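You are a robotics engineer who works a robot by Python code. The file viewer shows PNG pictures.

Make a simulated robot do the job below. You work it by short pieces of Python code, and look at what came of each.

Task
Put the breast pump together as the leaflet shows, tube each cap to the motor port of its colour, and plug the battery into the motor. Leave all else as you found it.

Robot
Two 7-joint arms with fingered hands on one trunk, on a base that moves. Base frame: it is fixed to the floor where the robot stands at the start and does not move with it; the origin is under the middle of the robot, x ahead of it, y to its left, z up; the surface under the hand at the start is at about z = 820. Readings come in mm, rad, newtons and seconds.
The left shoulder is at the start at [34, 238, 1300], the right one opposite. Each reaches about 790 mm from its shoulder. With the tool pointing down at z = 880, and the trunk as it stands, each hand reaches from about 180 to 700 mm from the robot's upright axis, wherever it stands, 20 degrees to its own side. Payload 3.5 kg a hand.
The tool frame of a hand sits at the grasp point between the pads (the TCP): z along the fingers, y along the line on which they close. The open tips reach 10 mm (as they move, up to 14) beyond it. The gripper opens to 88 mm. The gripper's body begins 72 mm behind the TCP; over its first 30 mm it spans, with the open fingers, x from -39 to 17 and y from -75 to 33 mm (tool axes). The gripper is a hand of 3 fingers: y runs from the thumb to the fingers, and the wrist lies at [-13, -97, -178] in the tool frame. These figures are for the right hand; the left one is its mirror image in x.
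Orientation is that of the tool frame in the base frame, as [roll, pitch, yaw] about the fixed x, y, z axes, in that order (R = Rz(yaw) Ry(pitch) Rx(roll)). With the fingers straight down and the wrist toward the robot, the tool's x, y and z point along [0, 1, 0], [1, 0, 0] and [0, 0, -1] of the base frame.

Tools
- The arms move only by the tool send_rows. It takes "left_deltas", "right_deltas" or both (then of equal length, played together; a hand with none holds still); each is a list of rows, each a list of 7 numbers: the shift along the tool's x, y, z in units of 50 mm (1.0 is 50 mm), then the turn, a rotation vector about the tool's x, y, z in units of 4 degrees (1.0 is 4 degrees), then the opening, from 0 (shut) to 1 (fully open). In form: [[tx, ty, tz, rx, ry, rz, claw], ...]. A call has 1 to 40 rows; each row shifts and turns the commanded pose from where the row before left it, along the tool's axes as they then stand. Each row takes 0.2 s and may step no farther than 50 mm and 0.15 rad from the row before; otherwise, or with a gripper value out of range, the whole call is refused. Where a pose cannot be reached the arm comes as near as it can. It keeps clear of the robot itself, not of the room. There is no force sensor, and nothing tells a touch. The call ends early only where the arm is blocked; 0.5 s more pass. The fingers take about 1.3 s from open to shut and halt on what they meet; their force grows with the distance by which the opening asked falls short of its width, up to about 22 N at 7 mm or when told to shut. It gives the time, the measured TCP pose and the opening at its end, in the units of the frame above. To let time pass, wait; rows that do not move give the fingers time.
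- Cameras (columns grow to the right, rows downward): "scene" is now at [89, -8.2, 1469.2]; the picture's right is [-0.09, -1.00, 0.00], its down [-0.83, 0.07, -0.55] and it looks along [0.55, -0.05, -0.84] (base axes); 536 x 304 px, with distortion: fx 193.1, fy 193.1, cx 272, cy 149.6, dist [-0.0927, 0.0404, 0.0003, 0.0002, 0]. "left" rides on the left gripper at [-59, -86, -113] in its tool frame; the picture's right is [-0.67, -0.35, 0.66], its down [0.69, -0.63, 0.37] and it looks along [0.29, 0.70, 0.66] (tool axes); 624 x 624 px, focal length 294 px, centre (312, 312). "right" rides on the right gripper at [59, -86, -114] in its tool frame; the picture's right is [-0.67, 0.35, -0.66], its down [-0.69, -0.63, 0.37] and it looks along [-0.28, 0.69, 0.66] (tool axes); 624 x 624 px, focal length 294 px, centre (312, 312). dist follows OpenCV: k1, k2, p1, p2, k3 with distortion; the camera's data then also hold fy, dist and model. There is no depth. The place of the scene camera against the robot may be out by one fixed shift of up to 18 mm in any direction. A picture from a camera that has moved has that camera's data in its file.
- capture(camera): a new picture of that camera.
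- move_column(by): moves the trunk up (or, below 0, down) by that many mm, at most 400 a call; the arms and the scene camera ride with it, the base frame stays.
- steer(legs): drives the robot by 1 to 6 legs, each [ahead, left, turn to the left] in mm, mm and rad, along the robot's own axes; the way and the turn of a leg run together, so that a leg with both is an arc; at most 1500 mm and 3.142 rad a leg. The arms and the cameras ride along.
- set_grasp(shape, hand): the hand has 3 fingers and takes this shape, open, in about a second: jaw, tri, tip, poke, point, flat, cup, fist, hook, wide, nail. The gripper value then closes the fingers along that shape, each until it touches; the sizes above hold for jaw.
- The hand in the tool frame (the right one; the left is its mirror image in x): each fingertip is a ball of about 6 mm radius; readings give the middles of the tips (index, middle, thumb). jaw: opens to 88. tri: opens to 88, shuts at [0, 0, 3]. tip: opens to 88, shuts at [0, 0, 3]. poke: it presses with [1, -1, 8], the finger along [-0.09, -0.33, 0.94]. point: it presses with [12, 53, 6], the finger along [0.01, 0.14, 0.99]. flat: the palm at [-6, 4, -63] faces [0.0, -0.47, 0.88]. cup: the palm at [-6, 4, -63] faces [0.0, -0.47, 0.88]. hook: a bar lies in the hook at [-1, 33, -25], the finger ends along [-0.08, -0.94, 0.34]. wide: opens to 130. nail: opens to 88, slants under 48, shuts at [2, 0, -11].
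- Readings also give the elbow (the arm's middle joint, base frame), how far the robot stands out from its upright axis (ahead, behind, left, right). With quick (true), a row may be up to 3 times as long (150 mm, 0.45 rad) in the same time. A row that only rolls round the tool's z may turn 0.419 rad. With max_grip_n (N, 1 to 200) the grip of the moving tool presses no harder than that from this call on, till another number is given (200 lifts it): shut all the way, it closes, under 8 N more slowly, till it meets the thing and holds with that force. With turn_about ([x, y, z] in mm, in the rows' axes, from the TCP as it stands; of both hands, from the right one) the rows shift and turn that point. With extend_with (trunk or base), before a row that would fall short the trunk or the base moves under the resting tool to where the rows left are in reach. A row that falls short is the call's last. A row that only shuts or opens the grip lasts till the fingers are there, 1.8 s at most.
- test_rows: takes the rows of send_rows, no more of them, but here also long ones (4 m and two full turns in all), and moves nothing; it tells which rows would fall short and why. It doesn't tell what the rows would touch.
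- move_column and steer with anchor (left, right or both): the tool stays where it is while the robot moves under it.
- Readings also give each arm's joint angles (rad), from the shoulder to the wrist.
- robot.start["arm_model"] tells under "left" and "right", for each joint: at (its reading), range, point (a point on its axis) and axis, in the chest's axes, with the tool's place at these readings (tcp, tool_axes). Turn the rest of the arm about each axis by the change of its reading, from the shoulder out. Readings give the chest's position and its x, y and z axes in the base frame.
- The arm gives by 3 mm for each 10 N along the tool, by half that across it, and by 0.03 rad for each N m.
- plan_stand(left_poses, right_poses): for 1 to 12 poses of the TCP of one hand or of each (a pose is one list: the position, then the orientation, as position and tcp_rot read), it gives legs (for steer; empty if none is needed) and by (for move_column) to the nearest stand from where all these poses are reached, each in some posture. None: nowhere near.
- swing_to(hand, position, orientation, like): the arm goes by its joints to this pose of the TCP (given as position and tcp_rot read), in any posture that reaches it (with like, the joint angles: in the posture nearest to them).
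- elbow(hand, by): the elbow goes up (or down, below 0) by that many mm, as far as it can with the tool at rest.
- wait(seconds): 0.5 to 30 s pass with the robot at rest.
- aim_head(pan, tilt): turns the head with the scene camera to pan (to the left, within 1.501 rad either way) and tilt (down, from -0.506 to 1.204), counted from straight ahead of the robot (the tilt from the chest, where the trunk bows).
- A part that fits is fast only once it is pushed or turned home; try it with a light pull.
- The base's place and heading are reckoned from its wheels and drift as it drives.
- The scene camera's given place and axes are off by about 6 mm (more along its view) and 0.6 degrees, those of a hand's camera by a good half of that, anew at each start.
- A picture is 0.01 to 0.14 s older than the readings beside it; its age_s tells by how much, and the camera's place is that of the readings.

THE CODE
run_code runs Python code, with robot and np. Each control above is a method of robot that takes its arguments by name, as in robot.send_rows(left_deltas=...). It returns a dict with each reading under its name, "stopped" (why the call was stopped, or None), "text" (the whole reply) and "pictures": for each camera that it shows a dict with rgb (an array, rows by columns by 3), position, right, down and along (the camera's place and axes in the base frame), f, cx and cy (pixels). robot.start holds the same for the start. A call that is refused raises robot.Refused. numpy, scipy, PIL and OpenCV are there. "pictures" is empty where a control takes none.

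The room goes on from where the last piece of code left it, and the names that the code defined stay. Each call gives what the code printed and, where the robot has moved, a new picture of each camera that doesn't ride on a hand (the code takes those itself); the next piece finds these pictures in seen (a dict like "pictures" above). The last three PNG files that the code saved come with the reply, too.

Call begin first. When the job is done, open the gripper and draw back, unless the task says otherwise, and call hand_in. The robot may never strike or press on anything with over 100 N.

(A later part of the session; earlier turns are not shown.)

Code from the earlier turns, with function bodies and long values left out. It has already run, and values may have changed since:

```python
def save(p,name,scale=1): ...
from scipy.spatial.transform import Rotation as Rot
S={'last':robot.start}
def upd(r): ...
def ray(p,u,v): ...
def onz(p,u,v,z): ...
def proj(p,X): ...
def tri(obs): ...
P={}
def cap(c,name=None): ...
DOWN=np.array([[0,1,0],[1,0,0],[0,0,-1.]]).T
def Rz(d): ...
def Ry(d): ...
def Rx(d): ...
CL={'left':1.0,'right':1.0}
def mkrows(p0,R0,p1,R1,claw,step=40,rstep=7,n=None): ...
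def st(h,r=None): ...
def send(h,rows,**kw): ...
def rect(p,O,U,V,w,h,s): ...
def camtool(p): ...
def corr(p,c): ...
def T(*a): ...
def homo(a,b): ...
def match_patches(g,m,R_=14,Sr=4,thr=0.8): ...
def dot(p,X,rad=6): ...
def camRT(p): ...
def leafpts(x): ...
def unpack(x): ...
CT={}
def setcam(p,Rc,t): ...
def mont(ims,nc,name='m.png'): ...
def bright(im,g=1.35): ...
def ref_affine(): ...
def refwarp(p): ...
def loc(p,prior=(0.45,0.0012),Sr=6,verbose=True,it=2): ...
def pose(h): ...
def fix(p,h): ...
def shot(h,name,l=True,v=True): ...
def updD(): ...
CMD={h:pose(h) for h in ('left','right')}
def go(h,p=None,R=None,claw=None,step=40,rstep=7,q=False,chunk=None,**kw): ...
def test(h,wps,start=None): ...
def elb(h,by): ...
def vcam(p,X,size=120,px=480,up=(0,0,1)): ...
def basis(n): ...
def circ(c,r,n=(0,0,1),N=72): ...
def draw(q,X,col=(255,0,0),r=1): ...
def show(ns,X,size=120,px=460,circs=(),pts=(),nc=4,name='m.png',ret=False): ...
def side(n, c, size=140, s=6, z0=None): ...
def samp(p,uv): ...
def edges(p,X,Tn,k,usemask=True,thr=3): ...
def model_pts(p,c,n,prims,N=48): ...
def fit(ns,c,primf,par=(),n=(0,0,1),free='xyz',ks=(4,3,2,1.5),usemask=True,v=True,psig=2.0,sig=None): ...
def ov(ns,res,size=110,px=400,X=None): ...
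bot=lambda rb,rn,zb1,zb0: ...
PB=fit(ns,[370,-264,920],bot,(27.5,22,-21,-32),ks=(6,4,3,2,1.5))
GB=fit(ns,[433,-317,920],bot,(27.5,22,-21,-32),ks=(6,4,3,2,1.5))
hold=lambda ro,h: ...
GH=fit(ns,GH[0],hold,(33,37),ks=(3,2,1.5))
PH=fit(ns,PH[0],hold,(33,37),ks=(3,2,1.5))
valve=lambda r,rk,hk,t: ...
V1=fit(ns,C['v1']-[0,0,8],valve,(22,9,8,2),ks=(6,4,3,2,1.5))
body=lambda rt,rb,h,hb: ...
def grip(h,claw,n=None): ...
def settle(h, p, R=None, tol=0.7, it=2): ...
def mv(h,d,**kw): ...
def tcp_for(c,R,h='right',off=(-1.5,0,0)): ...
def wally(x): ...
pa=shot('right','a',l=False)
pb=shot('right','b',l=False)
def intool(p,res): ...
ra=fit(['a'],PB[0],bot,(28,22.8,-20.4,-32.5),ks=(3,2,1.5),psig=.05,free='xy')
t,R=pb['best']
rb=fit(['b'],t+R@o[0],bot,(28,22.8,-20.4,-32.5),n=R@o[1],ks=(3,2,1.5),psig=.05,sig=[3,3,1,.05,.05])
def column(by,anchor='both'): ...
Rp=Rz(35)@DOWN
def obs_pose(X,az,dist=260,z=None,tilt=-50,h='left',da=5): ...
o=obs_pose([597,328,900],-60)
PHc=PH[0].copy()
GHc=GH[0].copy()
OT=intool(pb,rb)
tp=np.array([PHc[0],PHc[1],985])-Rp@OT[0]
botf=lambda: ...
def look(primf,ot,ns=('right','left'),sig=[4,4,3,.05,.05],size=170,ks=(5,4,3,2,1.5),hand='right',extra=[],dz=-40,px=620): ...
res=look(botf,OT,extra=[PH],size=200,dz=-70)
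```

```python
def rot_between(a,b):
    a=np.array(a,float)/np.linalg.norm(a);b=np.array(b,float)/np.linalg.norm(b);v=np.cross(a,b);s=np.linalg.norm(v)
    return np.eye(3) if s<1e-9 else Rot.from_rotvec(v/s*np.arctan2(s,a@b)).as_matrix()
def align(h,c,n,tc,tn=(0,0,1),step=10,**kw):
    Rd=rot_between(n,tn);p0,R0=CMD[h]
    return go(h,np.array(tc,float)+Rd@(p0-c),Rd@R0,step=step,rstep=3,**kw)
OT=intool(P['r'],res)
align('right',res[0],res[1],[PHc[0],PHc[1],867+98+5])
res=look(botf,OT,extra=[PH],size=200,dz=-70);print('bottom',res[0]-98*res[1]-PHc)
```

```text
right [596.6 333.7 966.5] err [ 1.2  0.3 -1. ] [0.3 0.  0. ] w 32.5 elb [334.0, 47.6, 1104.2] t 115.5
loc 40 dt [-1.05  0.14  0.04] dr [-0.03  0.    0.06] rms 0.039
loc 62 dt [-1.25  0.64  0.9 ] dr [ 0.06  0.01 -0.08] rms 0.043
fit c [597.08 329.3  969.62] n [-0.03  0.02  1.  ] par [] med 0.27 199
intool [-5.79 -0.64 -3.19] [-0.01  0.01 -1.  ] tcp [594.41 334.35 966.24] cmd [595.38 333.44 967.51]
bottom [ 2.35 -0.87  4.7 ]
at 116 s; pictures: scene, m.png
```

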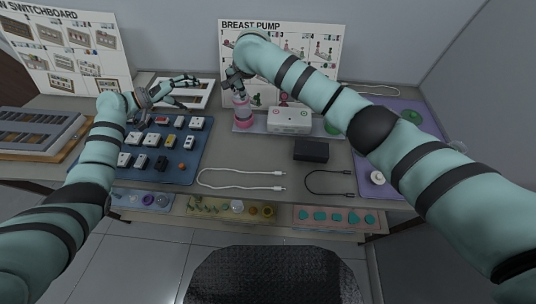

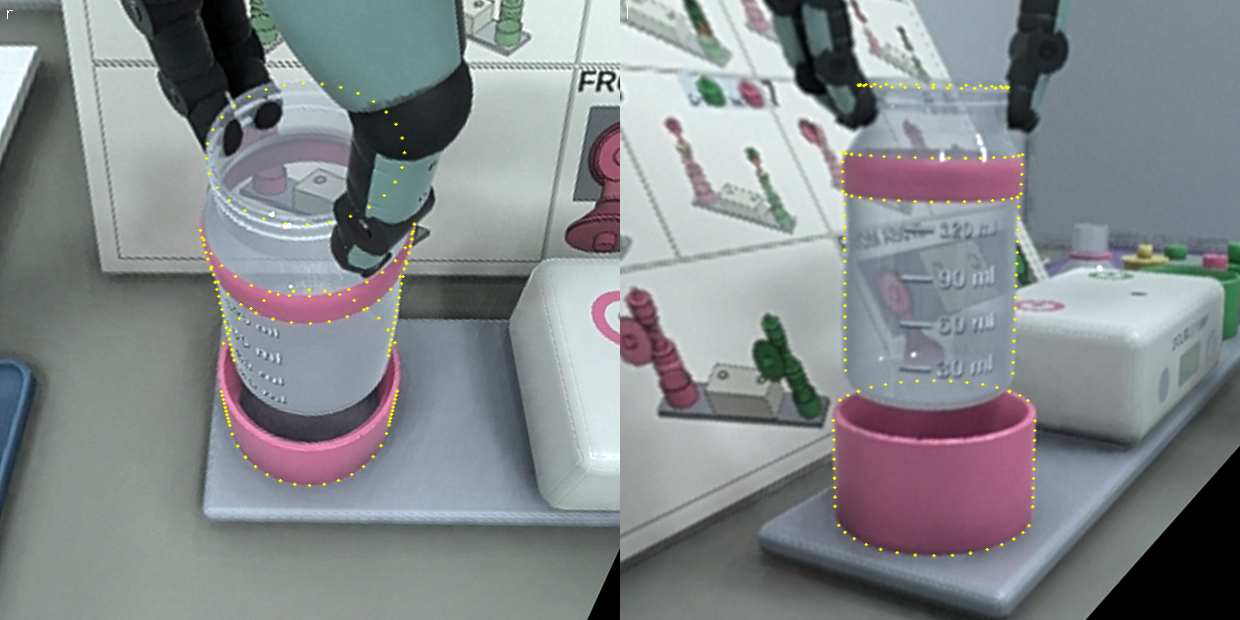

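```python
OT=intool(P['r'],res)
mv('right',[-1.5,0.3,-2],step=5)
mv('right',[0,0,-20],step=4)
botf2=lambda:[('c',0,22.8,'all'),('c',-20,27.8,'front'),('c',-32.3,27.8,'front'),('s',-32,-20,27.8,5),('s',-55,-36,27.3,8)]
res=look(botf2,OT,extra=[PH],size=200,dz=-50);print('bottom',res[0]-98*res[1]-PHc)
```

```text
right [594.6 333.1 964.6] err [ 0.7 -0.6 -0.9] [ 0.3 -0.2  0.1] w 32.5 elb [330.6, 45.9, 1099.8] t 116.0
right [594.2 333.2 944.9] err [ 0.3 -0.5 -0.6] [ 0.3 -0.2  0.1] w 32.5 elb [327.1, 47.3, 1091.0] t 117.4
loc 31 dt [-0.09 -0.66  0.86] dr [-0.11 -0.04  0.04] rms 0.034
loc 60 dt [-1.1   0.58  0.63] dr [ 0.04 -0.01 -0.1 ] rms 0.057
fit c [595.33 328.59 947.44] n [-0.02  0.02  1.  ] par [] med 0.23 167
intool [-5.73 -0.55 -3.22] [-0.01  0.02 -1.  ] tcp [592.62 333.55 944.01] cmd [593.88 333.74 945.51]
bottom [  0.02  -1.63 -17.49]
at 117 s; pictures: scene, m.png
```

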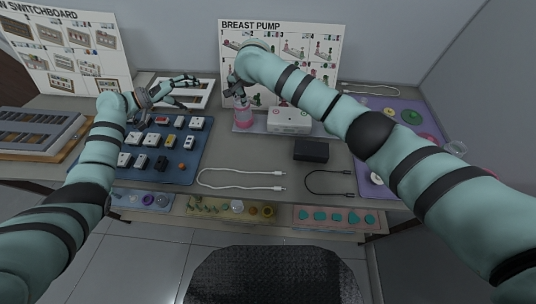

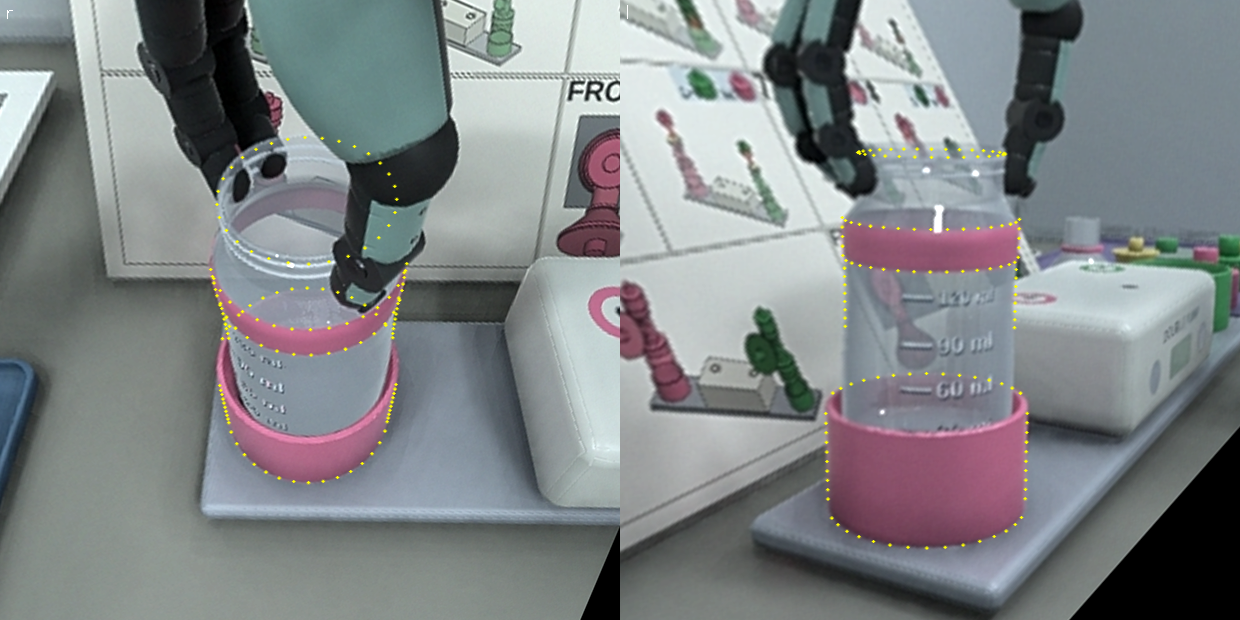

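```python
OT=intool(P['r'],res)
def push(h,d,n,step=2):
    d=np.array(d,float);d/=np.linalg.norm(d)
    for i in range(n):
        mv(h,d*step,q=True,step=step+.01);q=fix(cap(h),h);m=(q['tcpc'][0]+q['tcp'][0])/2
        print(np.round(m,1),'lag',round(float((CMD[h][0]-m)@d),1),'e',np.round(m-CMD[h][0],1),'w',S['last'][h+'_width'])
mv('right',[1.5,0.2,-13],step=4)
push('right',[0,0,-1],6)
res=look(botf2,OT,extra=[PH],size=200,dz=-50);print('bottom',res[0]-98*res[1]-PHc)
```

```text
right [595.5 334.1 931.4] err [ 0.1  0.2 -1.1] [ 0.2 -0.1 -0.1] w 32.5 elb [325.7, 50.6, 1090.0] t 118.5
[596.1 333.8 930.2] lag -0.3 e [ 0.8 -0.1 -0.3] w 32.5
[595.1 334.3 928.2] lag -0.3 e [-0.3  0.3 -0.3] w 32.5
[595.  334.2 924.7] lag -1.8 e [-0.4  0.2 -1.8] w 32.2
[594.9 334.9 924.2] lag -0.3 e [-0.5  1.  -0.3] w 32.2
[594.2 334.6 923.5] lag 1.0 e [-1.2  0.6  1. ] w 32.6
[594.5 333.6 923.6] lag 3.1 e [-0.9 -0.4  3.1] w 32.8
loc 28 dt [ 0.3   1.8  -0.04] dr [-0.1   0.06  0.05] rms 0.05
loc 61 dt [-0.79 -0.08  0.55] dr [ 0.09 -0.09  0.03] rms 0.055
fit c [597.68 329.14 927.79] n [-0.01  0.01  1.  ] par [] med 0.21 165
intool [-6.55 -0.3  -4.53] [-0.03  0.02 -1.  ] tcp [594.35 334.61 923.04] cmd [595.38 333.94 920.51]
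bottom [  1.22   0.21 -37.17]
at 121 s; pictures: scene, m.png
```

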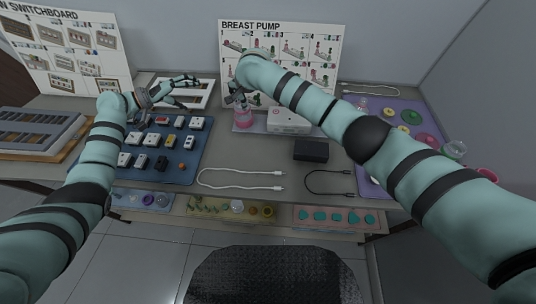

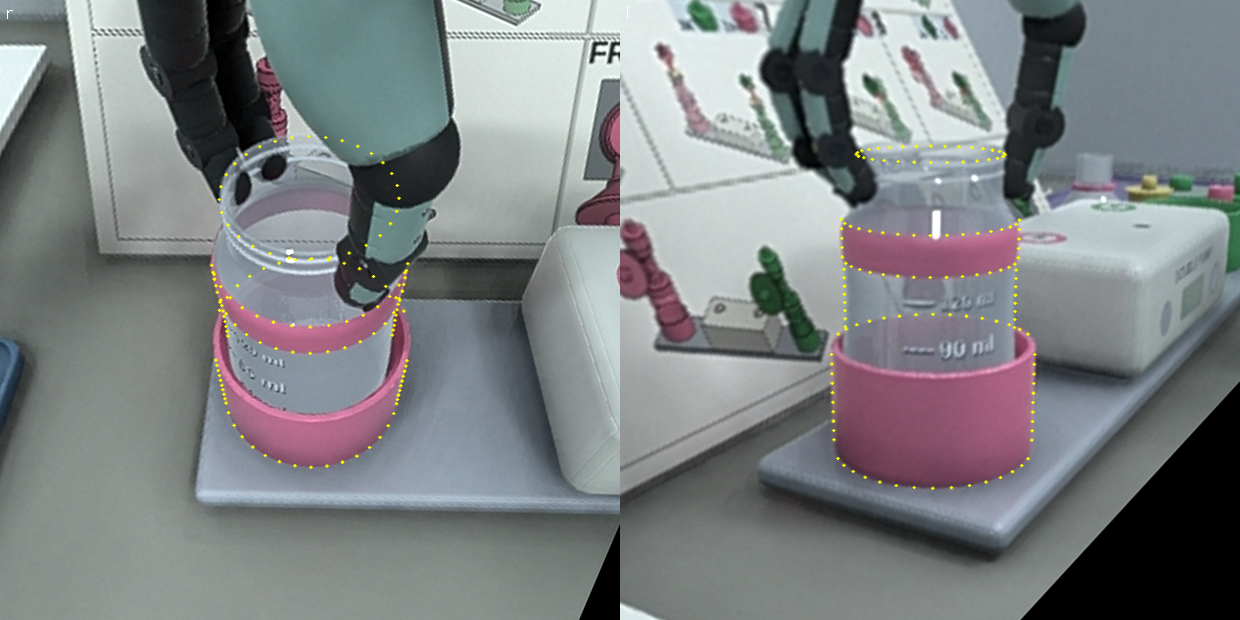

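```python
OT=intool(P['r'],res)
push('right',[0,0,1],5)
res=look(botf2,OT,extra=[PH],size=200,dz=-50)
```

```text
[594.9 335.3 923.2] lag -0.7 e [-0.5  1.3  0.7] w 32.8
[594.7 334.8 923.7] lag 0.8 e [-0.7  0.9 -0.8] w 32.8
[594.5 333.7 924.8] lag 1.7 e [-0.9 -0.2 -1.7] w 32.8
[595.1 333.7 926.4] lag 2.1 e [-0.3 -0.2 -2.1] w 32.8
[595.6 334.2 928.5] lag 2.0 e [ 0.2  0.2 -2. ] w 32.8
loc 29 dt [-1.07  0.52  0.86] dr [ 0.03 -0.08 -0.01] rms 0.047
loc 65 dt [-0.65  0.53  0.85] dr [ 0.1  -0.04  0.02] rms 0.058
fit c [596.56 329.85 932.5 ] n [-0.02  0.01  1.  ] par [] med 0.25 171
intool [-5.48 -0.57 -3.44] [-0.01  0.01 -1.  ] tcp [594.02 334.61 928.88] cmd [595.38 333.94 930.51]
at 124 s; pictures: scene, m.png
```

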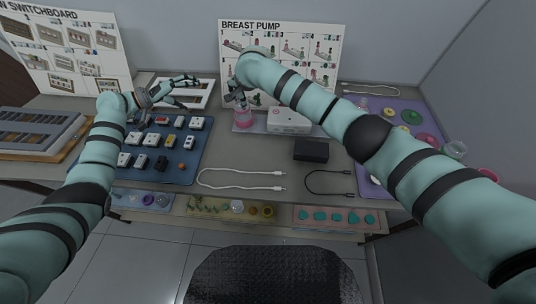

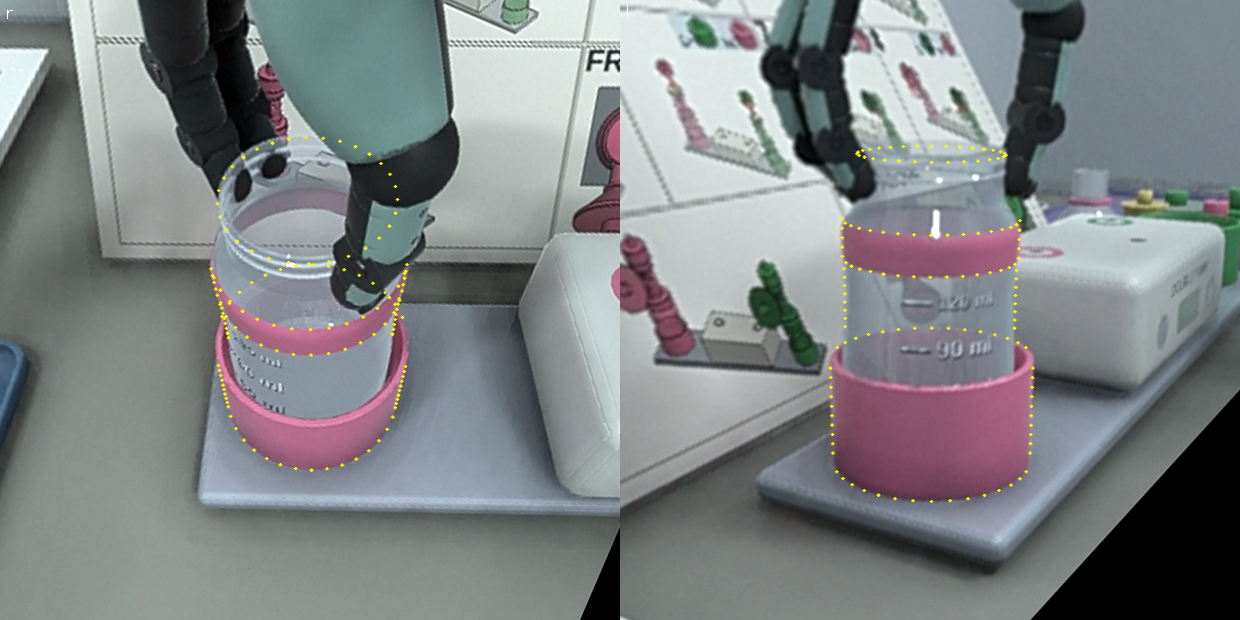

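```python
OT=intool(P['r'],res)
mv('right',[0.8,-0.8,-6],step=3)
push('right',[0,0,-1],6)
res=look(botf2,OT,extra=[PH],size=200,dz=-50)
mv('right',[0,0,10],step=3)
push('right',[0,0,1],4)
res=look(botf2,OT,extra=[PH],size=200,dz=-50)
```

```text
right [595.5 333.2 925. ] err [-0.7  0.1  0.5] [ 0.4 -0.1  0. ] w 32.8 elb [322.8, 45.6, 1085.3] t 124.7
[594.9 334.2 923.1] lag 0.6 e [-1.2  1.   0.6] w 32.8
[595.4 332.9 923. ] lag 2.5 e [-0.8 -0.2  2.5] w 32.9
[595.6 334.6 923.1] lag 4.5 e [-0.6  1.5  4.5] w 32.9
[595.  334.5 922.6] lag 6.1 e [-1.2  1.3  6.1] w 33.2
[595.9 334.9 922.1] lag 7.6 e [-0.3  1.7  7.6] w 33.2
[595.5 334.7 921.3] lag 8.8 e [-0.7  1.5  8.8] w 33.7
loc 28 dt [-0.29 -0.47 -0.35] dr [-0.03  0.04 -0.06] rms 0.048
loc 63 dt [-2.09  0.7  -0.33] dr [ 0.09 -0.06  0.03] rms 0.057
fit c [597.37 329.72 928.24] n [-0.01  0.03  1.  ] par [] med 0.29 165
intool [-5.59 -0.27 -6.91] [-0.    0.03 -1.  ] tcp [594.69 334.37 921.14] cmd [596.18 333.14 912.51]
right [595.6 333.9 921.7] err [-0.6  0.8 -0.8] [ 0.1  0.1 -0. ] w 33.4 elb [326.2, 51.6, 1093.4] t 128.7
[595.4 332.5 923.6] lag 1.0 e [-0.8 -0.6 -1. ] w 33.3
[596.2 333.4 925.2] lag 1.3 e [ 0.   0.3 -1.3] w 33.0
[595.2 333.1 927.1] lag 1.5 e [-1.  -0.  -1.5] w 33.0
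[595.  333.1 929.2] lag 1.3 e [-1.2 -0.  -1.3] w 33.0
loc 30 dt [-0.47 -0.26  0.2 ] dr [-0.07 -0.01 -0.02] rms 0.046
loc 63 dt [-1.44 -0.45  0.18] dr [-0.02 -0.04 -0.01] rms 0.055
fit c [597.24 327.52 933.6 ] n [0.01 0.01 1.  ] par [] med 0.26 169
intool [-6.65 -0.52 -4.35] [-0.03  0.03 -1.  ] tcp [594.   333.17 929.01] cmd [596.18 333.14 930.51]
at 131 s; pictures: scene, m.png
```

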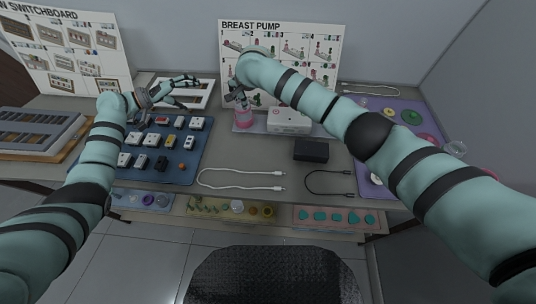

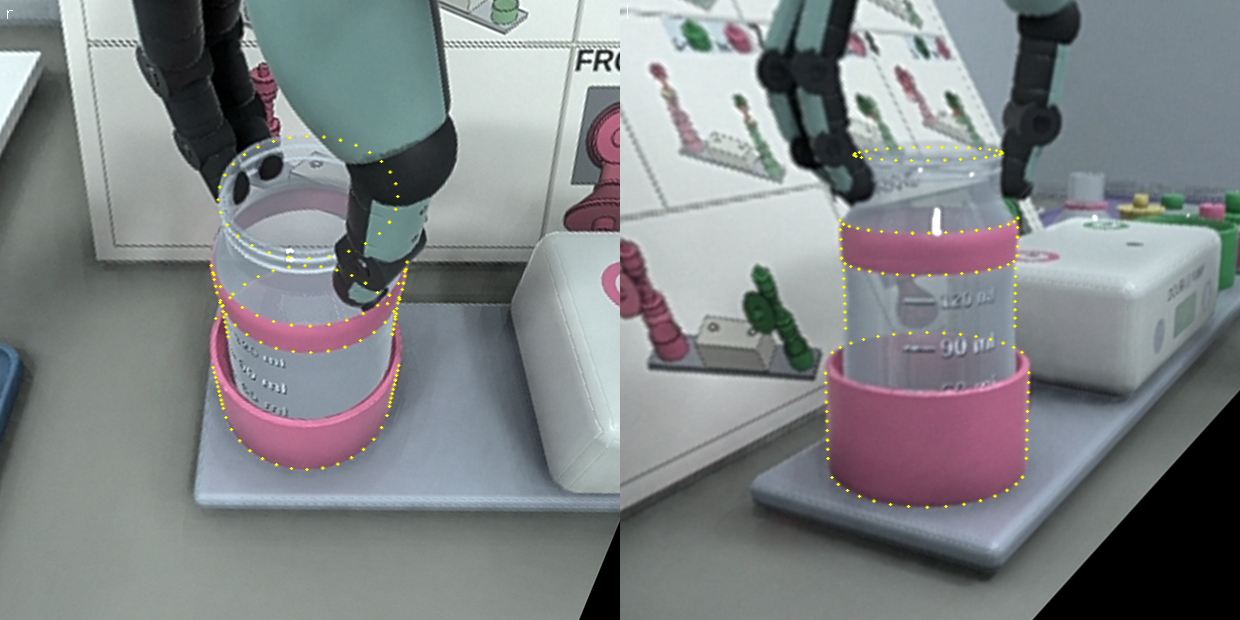

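```python
mv('right',[0,0.3,-8.5],step=3)
grip('right',0.55);grip('right',0.75)
mv('right',[0,0,60],step=20)
shot('right','r');shot('left','l')
PBin=fit(['r','l'],[597.2,328.5,928],botf2,sig=[4,4,3,.05,.05]);print(PBin[0]-PHc)
mont(ov(['r','l'],[PBin,PH],px=620,size=160,X=PBin[0]-[0,0,40]),2)
```

```text
right [595.6 332.9 922.6] err [-0.6 -0.5  0.6] [ 0.1  0.2 -0.1] w 33.0 elb [328.0, 48.8, 1089.6] t 131.5
grip right 47.9 [[5.3, 30.1, 2.9], [-9.7, 29.6, 2.5], [0.5, -31.1, 2.5]] None
grip right 65.4 [[4.6, 39.5, 2.8], [-9.0, 38.8, 3.7], [0.0, -40.5, 2.3]] None
right [596.6 332.7 982. ] err [ 0.4 -0.7 -0. ] [0.  0.2 0.1] w 65.4 elb [337.1, 46.3, 1113.3] t 135.8
loc 42 dt [-1.42  1.55 -0.04] dr [-0.07 -0.    0.02] rms 0.039
loc 82 dt [-1.51 -0.47  0.26] dr [-0.03 -0.04 -0.01] rms 0.062
fit c [597.1  328.79 928.52] n [-0.01  0.04  1.  ] par [] med 0.28 205
[-0.07  0.33 61.56]
at 136 s; pictures: scene, m.png
```

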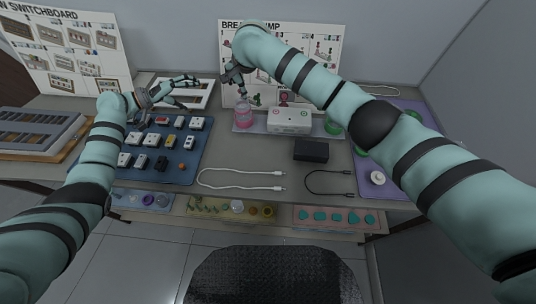

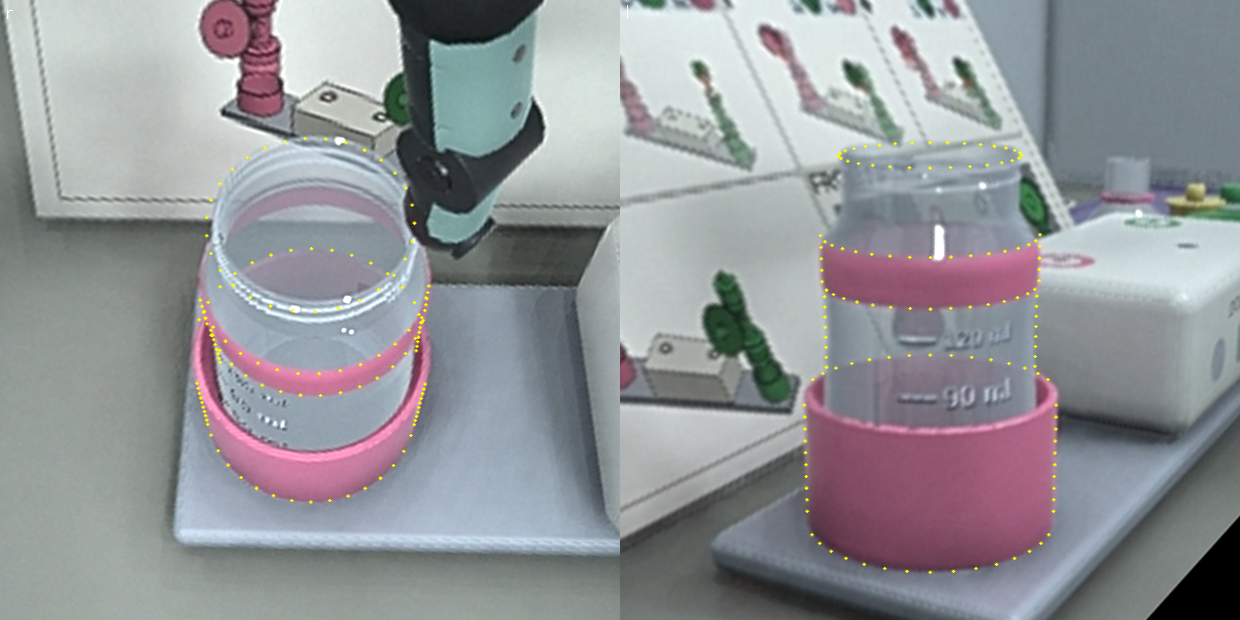

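```python
def go(h,p=None,R=None,claw=None,step=40,rstep=7,q=False,chunk=None,**kw):
    p0,R0=CMD[h]
    p=p0 if p is None else np.array(p,float)
    if R is None:R=R0
    if claw is not None: CL[h]=claw
    rows=mkrows(p0,R0,p,R,CL[h],step,rstep);n=len(rows)
    near=h=='right' and S['last']['robot x, y, heading'][1]<260
    if chunk is None: chunk=3 if (near and min(p[1],p0[1])<-50 and step>=20) else 40
    rv=Rot.from_matrix(R0.T@R).as_rotvec()
    for i in range(0,n,chunk):
        r=upd(robot.send_rows(**{h+'_deltas':rows[i:i+chunk]},**kw))
        f=min(i+chunk,n)/n
        CMD[h]=(p0+(p-p0)*f,R0@Rot.from_rotvec(rv*f).as_matrix())
        if r['stopped']:
            CMD[h]=pose(h);print('!!STOP',r['stopped']);st(h);raise RuntimeError('stopped')
        e=r['right_elbow']
        if h=='right' and e[1]<-292 and step>=20 and f<1:
            print('elbow near wall',e);elb('right',-50 if e[2]<r['chest position'][2]+30 else 50)
    p1,R1=pose(h)
    if not q: print(h,np.round(p1,1),'err',np.round(p1-p,1),np.round(np.degrees(Rot.from_matrix(R1@R.T).as_rotvec()),1),'w',r[h+'_width'],'elb',r[h+'_elbow'],'t',r['clock'])
    return r
go('right',[500,150,1020],Rz(15)@DOWN)
go('right',[470,-100,1020],Rz(-10)@DOWN)
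Rg=Rz(-30)@DOWN
tp=tcp_for([435.9,-319.2,919],Rg,off=(-0.5,0,0))
go('right',tp+[0,0,70],Rg,claw=0.8)
go('right',tp+[0,0,40],Rg);settle('right',tp+[0,0,40])
p=shot('right','a',l=False)
res=fit(['a','m2','m3','s1','cr4'],GB[0],botf,ks=(3,2,1.5));print(intool(p,res))
mont([bright(p['rgb'])]+ov(['a'],res,px=624,size=150),2)
```

```text
right [ 497.5  149.8 1019.4] err [-2.5 -0.2 -0.6] [-0.  -0.   0.4] w 65.4 elb [300.4, -123.8, 1067.7] t 137.5
right [ 470.  -100.9 1016.2] err [-0.  -0.9 -3.8] [-0.  -0.1  0.3] w 65.4 elb [162.4, -275.1, 1093.8] t 141.2
elbow near wall [103.7, -296.4, 1099.2]
elbow [109.2, -280.5, 1058.0] None
right [ 437.3 -320.7  986.3] err [ 1.1 -2.  -2.7] [0.  0.  0.1] w 69.6 elb [80.8, -285.2, 1055.7] t 144.9
right [ 437.3 -320.1  956.4] err [ 1.1 -1.4 -2.6] [0.  0.  0.1] w 69.6 elb [72.4, -274.8, 1037.4] t 145.5
settle right [-0.3  0.8  0.4] cmd-off [-1.1  0.3  2.2]
fit c [ 435.84 -319.54  919.96] n [0. 0. 1.] par [] med 0.48 569
(array([-1.37,  0.54, 39.63]), array([ 0., -0., -1.]))
at 146 s; pictures: scene, m.png
```

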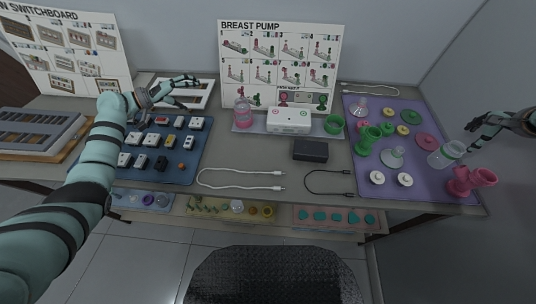

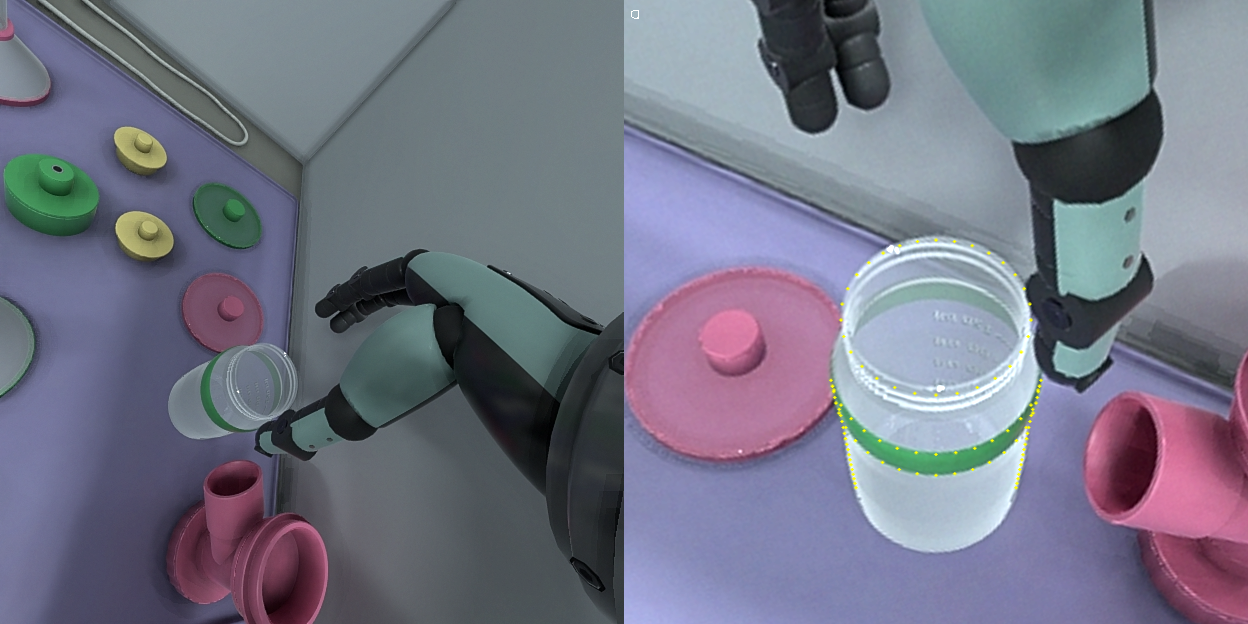

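```python
mv('right',[0,0,-42.5],step=15)
grip('right',0.0,14)
mv('right',[0,0,20],step=10)
mv('right',[0,0,110],step=30)
pb=shot('right','b',l=False);t,R=pb['best']
rb=fit(['b'],t+R@np.array([-1.5,-1,-3.5]),botf,ks=(3,2,1.5),sig=[3,3,1,.05,.05]);OT=intool(pb,rb);print(OT)
go('left',[450,420,1050],Rz(-50)@Ry(-40)@DOWN)
o=obs_pose([573.5,8.9,900],-50,dist=300,z=975);print(o[0]);go('left',*o)
Rp=Rz(10)@DOWN
tp=np.array([GHc[0],GHc[1],975])-Rp@OT[0]
go('right',[tp[0],tp[1],1045],Rp,step=30)
go('right',tp,Rp,step=15)
res=look(botf,OT,extra=[GH],size=200,dz=-70);print('bottom',res[0]-96.5*res[1]-GHc)
```

```text
right [ 435.5 -319.4  914.6] err [ 0.4 -1.  -4.1] [-0.  -0.   0.1] w 69.6 elb [65.8, -264.3, 1021.3] t 147.4
grip right 37.2 [[5.9, 24.6, 3.5], [-9.1, 24.3, 3.3], [0.0, -25.3, 1.8]] None
right [ 435.8 -319.   936.5] err [ 0.7 -0.6 -2.2] [-0.  -0.   0.1] w 36.9 elb [67.7, -268.9, 1028.4] t 150.6
right [ 435.4 -319.9 1043.8] err [ 0.3 -1.5 -4.9] [-0.1  0.   0.1] w 36.8 elb [91.4, -295.5, 1089.8] t 152.3
fit c [ 433.37 -320.53 1047.23] n [0.01 0.01 1.  ] par [] med 0.32 51
(array([-1.69, -1.76, -3.95]), array([ 0.02,  0.  , -1.  ]))
left [ 448.4  418.4 1049. ] err [-1.6 -1.6 -1. ] [ 0.1 -0.  -0.1] w 87.7 elb [98.5, 676.3, 991.8] t 154.5
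[522.5  180.1  966.59]
left [519.4 179.4 965.9] err [-3.1 -0.7 -0.7] [0.3 0.1 0.1] w 87.7 elb [164.2, 491.3, 923.0] t 156.4
right [ 577.2   12.2 1043.7] err [ 2.3  1.4 -1.3] [ 0.3 -0.2  0. ] w 36.2 elb [281.8, -166.1, 1077.6] t 160.6
right [574.9   9.4 968.3] err [-0.  -1.5 -2.7] [-0.1 -0.  -0. ] w 36.2 elb [257.0, -163.7, 1038.3] t 162.1
loc 92 dt [ 0.09 -0.59  0.37] dr [-0.01 -0.02  0.04] rms 0.03
loc 53 dt [-1.77  0.71 -1.05] dr [0.08 0.02 0.05] rms 0.034
fit c [577.11   6.41 971.93] n [ 0.05 -0.03  1.  ] par [] med 0.3 198
intool [-3.75  1.07 -3.6 ] [-0.03  0.04 -1.  ] tcp [575.42   9.92 968.33] cmd [574.95  10.88 971.05]
bottom [-0.92  0.01  8.49]
at 162 s; pictures: scene, m.png
```

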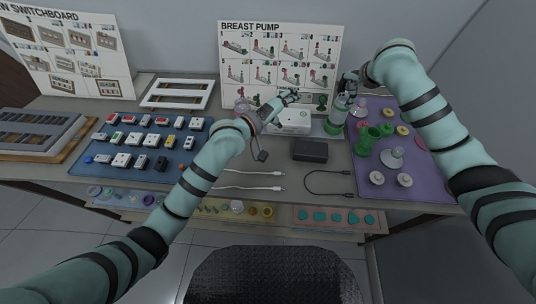

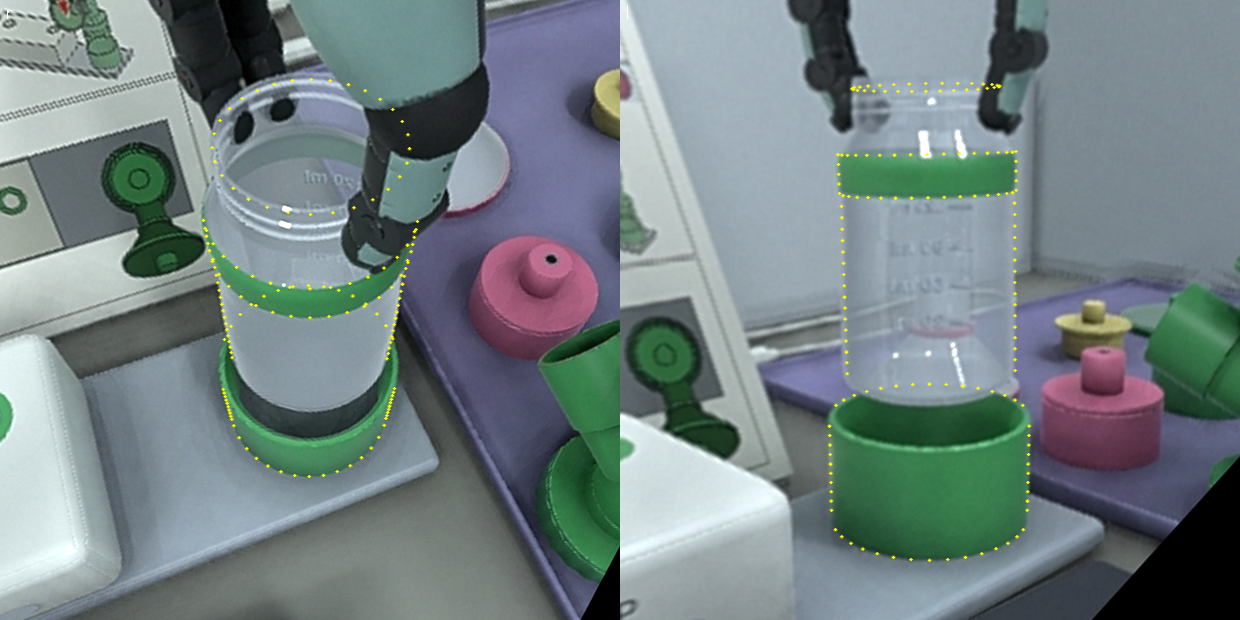

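```python
bot3=lambda zt,rn,zb,rb,r:[('c',zt,rn,'back'),('c',-20,27.8,'front'),('c',-32.3,27.8,'front'),('s',-32,-20,27.8,5),('s',-88,-36,r,16),('c',zb,rb,'front')]
r3=fit(['a','m2','m3','s1','cr4','cr0','m1'],GB[0],bot3,(2.5,22.3,-95.5,25.5,27.2),ks=(3,2,1.5),psig=1)
botf=lambda:[('c',2.3,22.3,'back'),('c',-20,27.8,'front'),('c',-32.3,27.8,'front'),('s',-32,-20,27.8,5),('s',-88,-36,27.2,16),('c',-95.5,25.5,'front')]
r4=fit(['r','l'],res[0],botf,n=res[1],sig=[4,4,3,.05,.05]);print('bottom',r4[0]-96.5*r4[1]-GHc)
mont(ov(['a','s1','m3'],r3,px=600,size=150,X=r3[0]-[0,0,45])+ov(['r','l'],r4,px=600,size=150,X=r4[0]-[0,0,45]),3)
```

```text
fit c [ 435.81 -319.66  920.09] n [ 0. -0.  1.] par [  1.07  22.58 -92.65  27.78  27.62] med 0.32 772
fit c [576.56   6.9  972.63] n [ 0.03 -0.01  1.  ] par [] med 0.25 203
bottom [ 0.13 -1.25  9.1 ]
at 162 s; pictures: m.png
```

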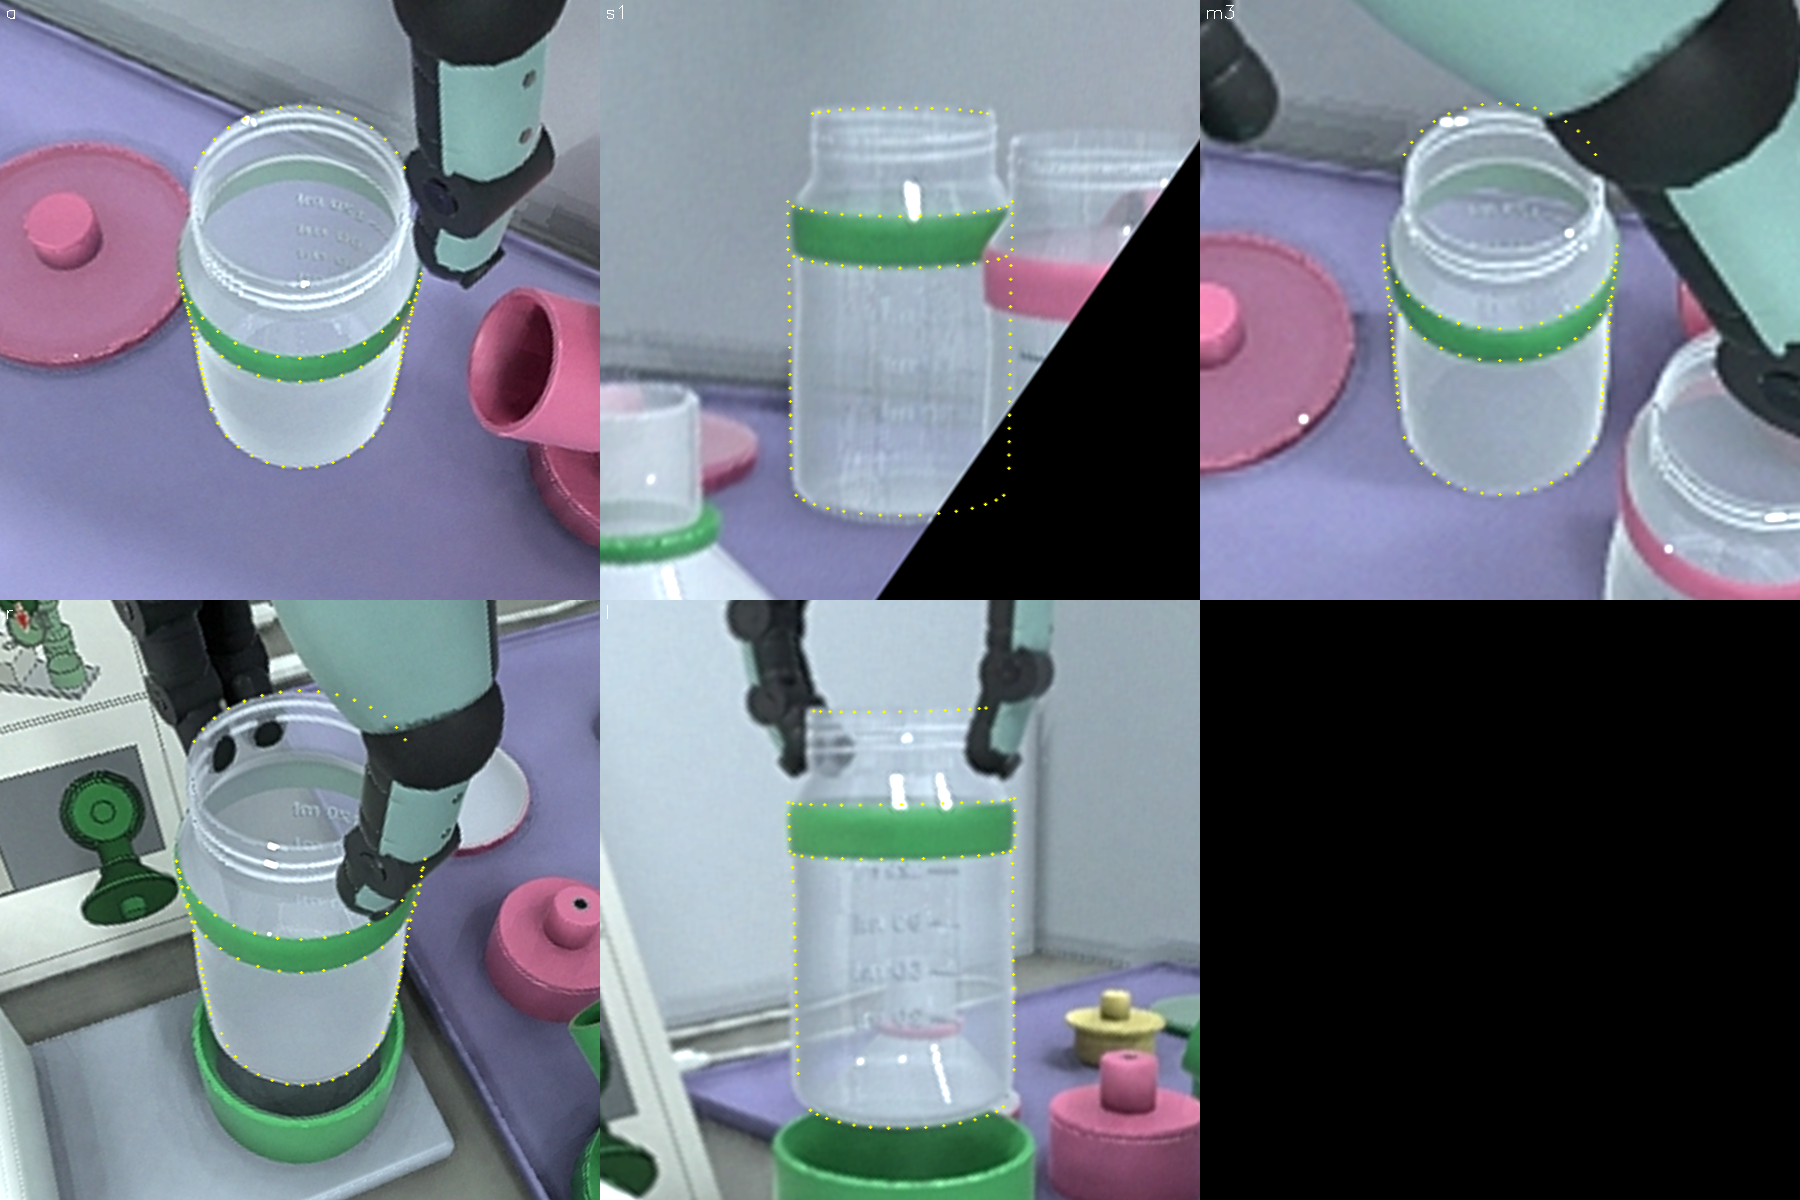

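```python
botf=lambda:[('c',1.2,22.5,'back'),('c',-20,27.8,'front'),('c',-32.3,27.8,'front'),('s',-32,-20,27.8,5),('s',-88,-36,27.6,16),('c',-92.7,27.7,'front')]
botf2=lambda:[('c',1.2,22.5,'back'),('c',-20,27.8,'front'),('c',-32.3,27.8,'front'),('s',-32,-20,27.8,5),('s',-55,-36,27.6,8)]
OT=intool(P['r'],r4)
mv('right',[0,0.8,-4],step=4)
mv('right',[0,0,-16],step=4)
mv('right',[-2,1,-10],step=4)
res=look(botf2,OT,extra=[GH],size=200,dz=-50);print(res[0]-GHc);OT=intool(P['r'],res)
```

```text
right [575.6  11.1 964.5] err [ 0.7 -0.5 -2.5] [-0.  -0.2 -0. ] w 36.3 elb [257.5, -165.3, 1035.7] t 163.0
right [575.3  10.9 949.3] err [ 0.4 -0.7 -1.7] [-0.1 -0.  -0. ] w 36.3 elb [250.6, -165.2, 1032.6] t 164.2
right [574.5  12.1 940.2] err [ 1.6 -0.6 -0.8] [-0.1 -0.  -0. ] w 36.3 elb [246.5, -163.0, 1024.1] t 165.0
loc 81 dt [ 0.15  0.35 -0.21] dr [-0.11 -0.01  0.02] rms 0.038
loc 53 dt [-1.67  0.71 -0.99] dr [0.08 0.02 0.06] rms 0.036
fit c [574.76   9.6  943.52] n [0.01 0.02 1.  ] par [] med 0.29 138
intool [-3.4   0.4  -4.48] [ 0.02  0.02 -1.  ] tcp [573.78  12.88 939.04] cmd [572.95  12.68 941.05]
[ 1.25  0.69 76.45]
at 165 s; pictures: scene, m.png
```

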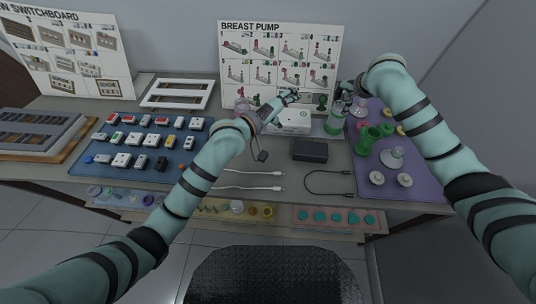

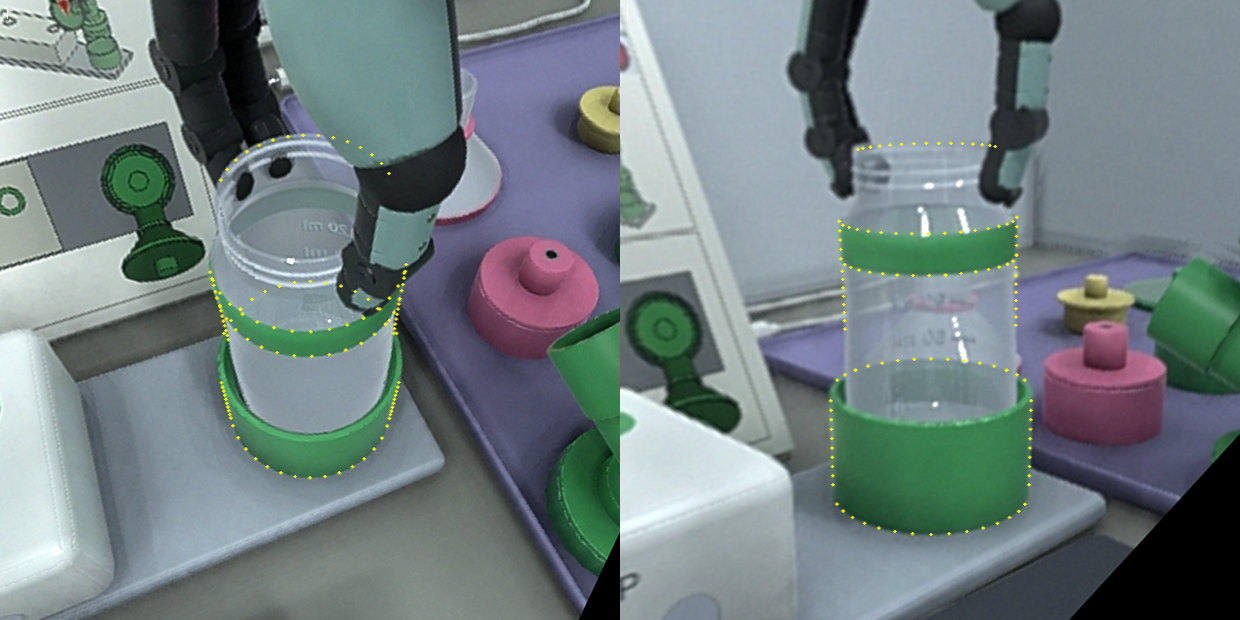

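```python
mv('right',[-1,-0.4,-12],step=4)
push('right',[0,0,-1],4)
mv('right',[0,0,2.5],step=3)
grip('right',0.55);grip('right',0.75)
mv('right',[0,0,60],step=20)
shot('right','r');shot('left','l')
GBin=fit(['r','l'],[573.5,8.9,928],botf2,sig=[4,4,3,.05,.05]);print(GBin[0]-GHc)
ims=ov(['r','l'],[GBin,GH],px=460,size=160,X=GBin[0]-[0,0,40])
mv('right',[-20,0,30])
Rg=Rz(0)@DOWN
tp=tcp_for([367.5,-85.2,863.5],Rg,off=(-1,0,0))
go('right',[tp[0]+30,tp[1]+20,1010],Rg,claw=0.45)
elb('right',40)
go('right',tp+[0,0,30],Rg,step=25);settle('right',tp+[0,0,30])
p=shot('right','a',l=False);shot('left','l')
valvef=lambda:[('c',0,22,'back'),('c',-2.6,22,'front'),('c',8.7,8.3,'back'),('s',1.5,7,8.7,4)]
V1=fit(['a','m4','m5','cr0','s2'],V1[0],valvef,ks=(3,2,1.5));print(intool(p,V1))
mont(ims+ov(['a','s2'],V1,px=460,size=80),4)
```

```text
right [571.4  11.6 927.6] err [-0.5 -0.7 -1.4] [ 0. -0. -0.] w 36.3 elb [243.6, -161.5, 1021.3] t 166.1
[572.9  11.4 926.2] lag -0.9 e [ 0.9 -0.9 -0.9] w 36.3
[572.5  12.  923. ] lag -2.0 e [ 0.5 -0.3 -2. ] w 36.3
[573.4  12.7 922.7] lag -0.3 e [ 1.4  0.4 -0.3] w 36.4
[573.5  13.  922.4] lag 1.4 e [1.5 0.8 1.4] w 36.4
right [573.3  12.3 923.5] err [ 1.4 -0.  -0. ] [-0.2 -0.1 -0. ] w 36.0 elb [242.4, -165.2, 1017.0] t 168.7
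grip right 48.3 [[5.4, 30.0, 3.0], [-8.3, 30.3, 2.5], [-0.1, -31.2, 3.4]] None
grip right 66.5 [[5.7, 38.5, 3.3], [-8.4, 38.9, 3.4], [0.5, -40.4, 3.2]] None
right [571.8  11.8 982.3] err [-0.1 -0.5 -1.2] [-0.2 -0.1 -0.1] w 66.5 elb [260.0, -169.6, 1043.5] t 172.9
loc 99 dt [0.48 0.13 0.49] dr [-0.1   0.04  0.01] rms 0.034
loc 54 dt [-1.68  0.72 -1.12] dr [0.08 0.   0.05] rms 0.035
fit c [573.72   8.09 926.93] n [ 0.01 -0.01  1.  ] par [] med 0.26 180
[ 0.21 -0.82 59.86]
right [ 552.8   13.  1012.6] err [ 0.9  0.7 -0.9] [-0.1 -0.2 -0. ] w 66.5 elb [259.1, -179.2, 1053.2] t 173.6
right [ 397.1  -65.1 1011.2] err [-0.4 -0.9  1.2] [ 0.2 -0.1  0.5] w 40.2 elb [128.4, -276.5, 1067.9] t 175.6
elbow [127.2, -293.8, 1105.1] None
right [369.1 -84.7 891.8] err [ 1.6 -0.5 -1.7] [ 0.2  0.2 -0.1] w 40.2 elb [48.2, -275.1, 1034.6] t 179.1
settle right [0.4 0.1 0.8] cmd-off [-1.1  0.7  1.6]
loc 54 dt [-1.73  0.71 -1.1 ] dr [0.08 0.01 0.06] rms 0.034
fit c [367.66 -84.62 854.28] n [0. 0. 1.] par [] med 0.41 342
(array([-0.91,  0.24, 39.43]), array([ 0.01, -0.  , -1.  ]))
at 180 s; pictures: scene, m.png
```

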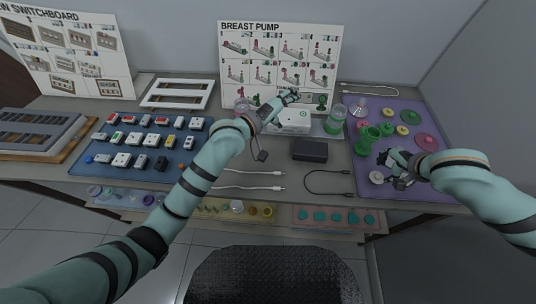

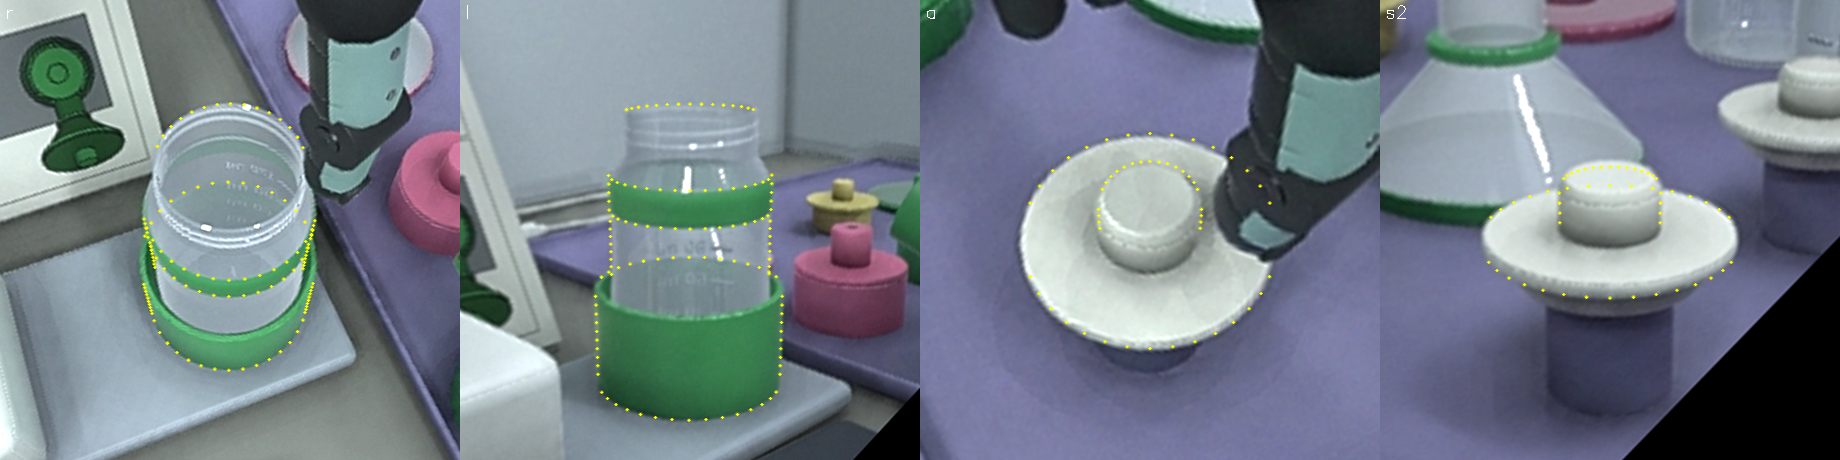

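```python
def meas(h):
    q=fix(cap(h),h);return (q['tcpc'][0]+q['tcp'][0])/2
def descend(h,tp,above=5,step=10,tol=.7):
    tp=np.array(tp,float)
    mv(h,tp+[0,0,above]-meas(h),step=step,q=True)
    mv(h,tp-meas(h),step=3,q=True)
    e=meas(h)-tp
    if np.linalg.norm(e)>1.3: mv(h,-e*.8,step=3,q=True);e=meas(h)-tp
    print('descend err',np.round(e,1))
grip('right',0.36)
tp=tcp_for([367.7,-84.7,863.8],Rg,off=(-1,0,0))
descend('right',tp)
grip('right',0,10)
pa=shot('right','a',l=False)
mv('right',[0,0,35],step=7)
mv('right',[0,0,60],step=30)
pb=shot('right','b',l=False);t,R=pb['best']
rb=fit(['b'],t+R@np.array([-1,0,9.5]),valvef,ks=(4,3,2,1.5),sig=[3,3,.5,.05,.05],usemask=False);OT=intool(pb,rb);print(OT)
mont([bright(pb['rgb'],1.2)]+ov(['a'],V1,px=624,size=100)+ov(['b'],rb,px=624,size=100),3)
```

```text
grip right 30.1 [[5.2, 21.7, 3.9], [-8.7, 22.4, 4.1], [0.2, -21.9, 2.0]] None
descend err [-0.8  0.5  0.8]
grip right 15.0 [[5.1, 12.6, 3.3], [-8.7, 9.6, 3.1], [0.8, -13.6, 2.3]] None
right [366.6 -83.5 898.6] err [ 0.3 -1.1 -1.8] [ 0.2  0.1 -0.1] w 14.1 elb [47.3, -277.5, 1042.7] t 186.2
right [366.2 -84.6 960.3] err [-0.1 -2.2 -0.1] [ 0.2  0.1 -0.1] w 12.5 elb [68.2, -295.4, 1078.0] t 187.1
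fit c [365.51 -84.77 950.23] n [-0.04 -0.06  1.  ] par [] med 0.24 73
(array([-0.9 , -0.71,  9.78]), array([-0.06, -0.04, -1.  ]))
at 187 s; pictures: scene, m.png
```

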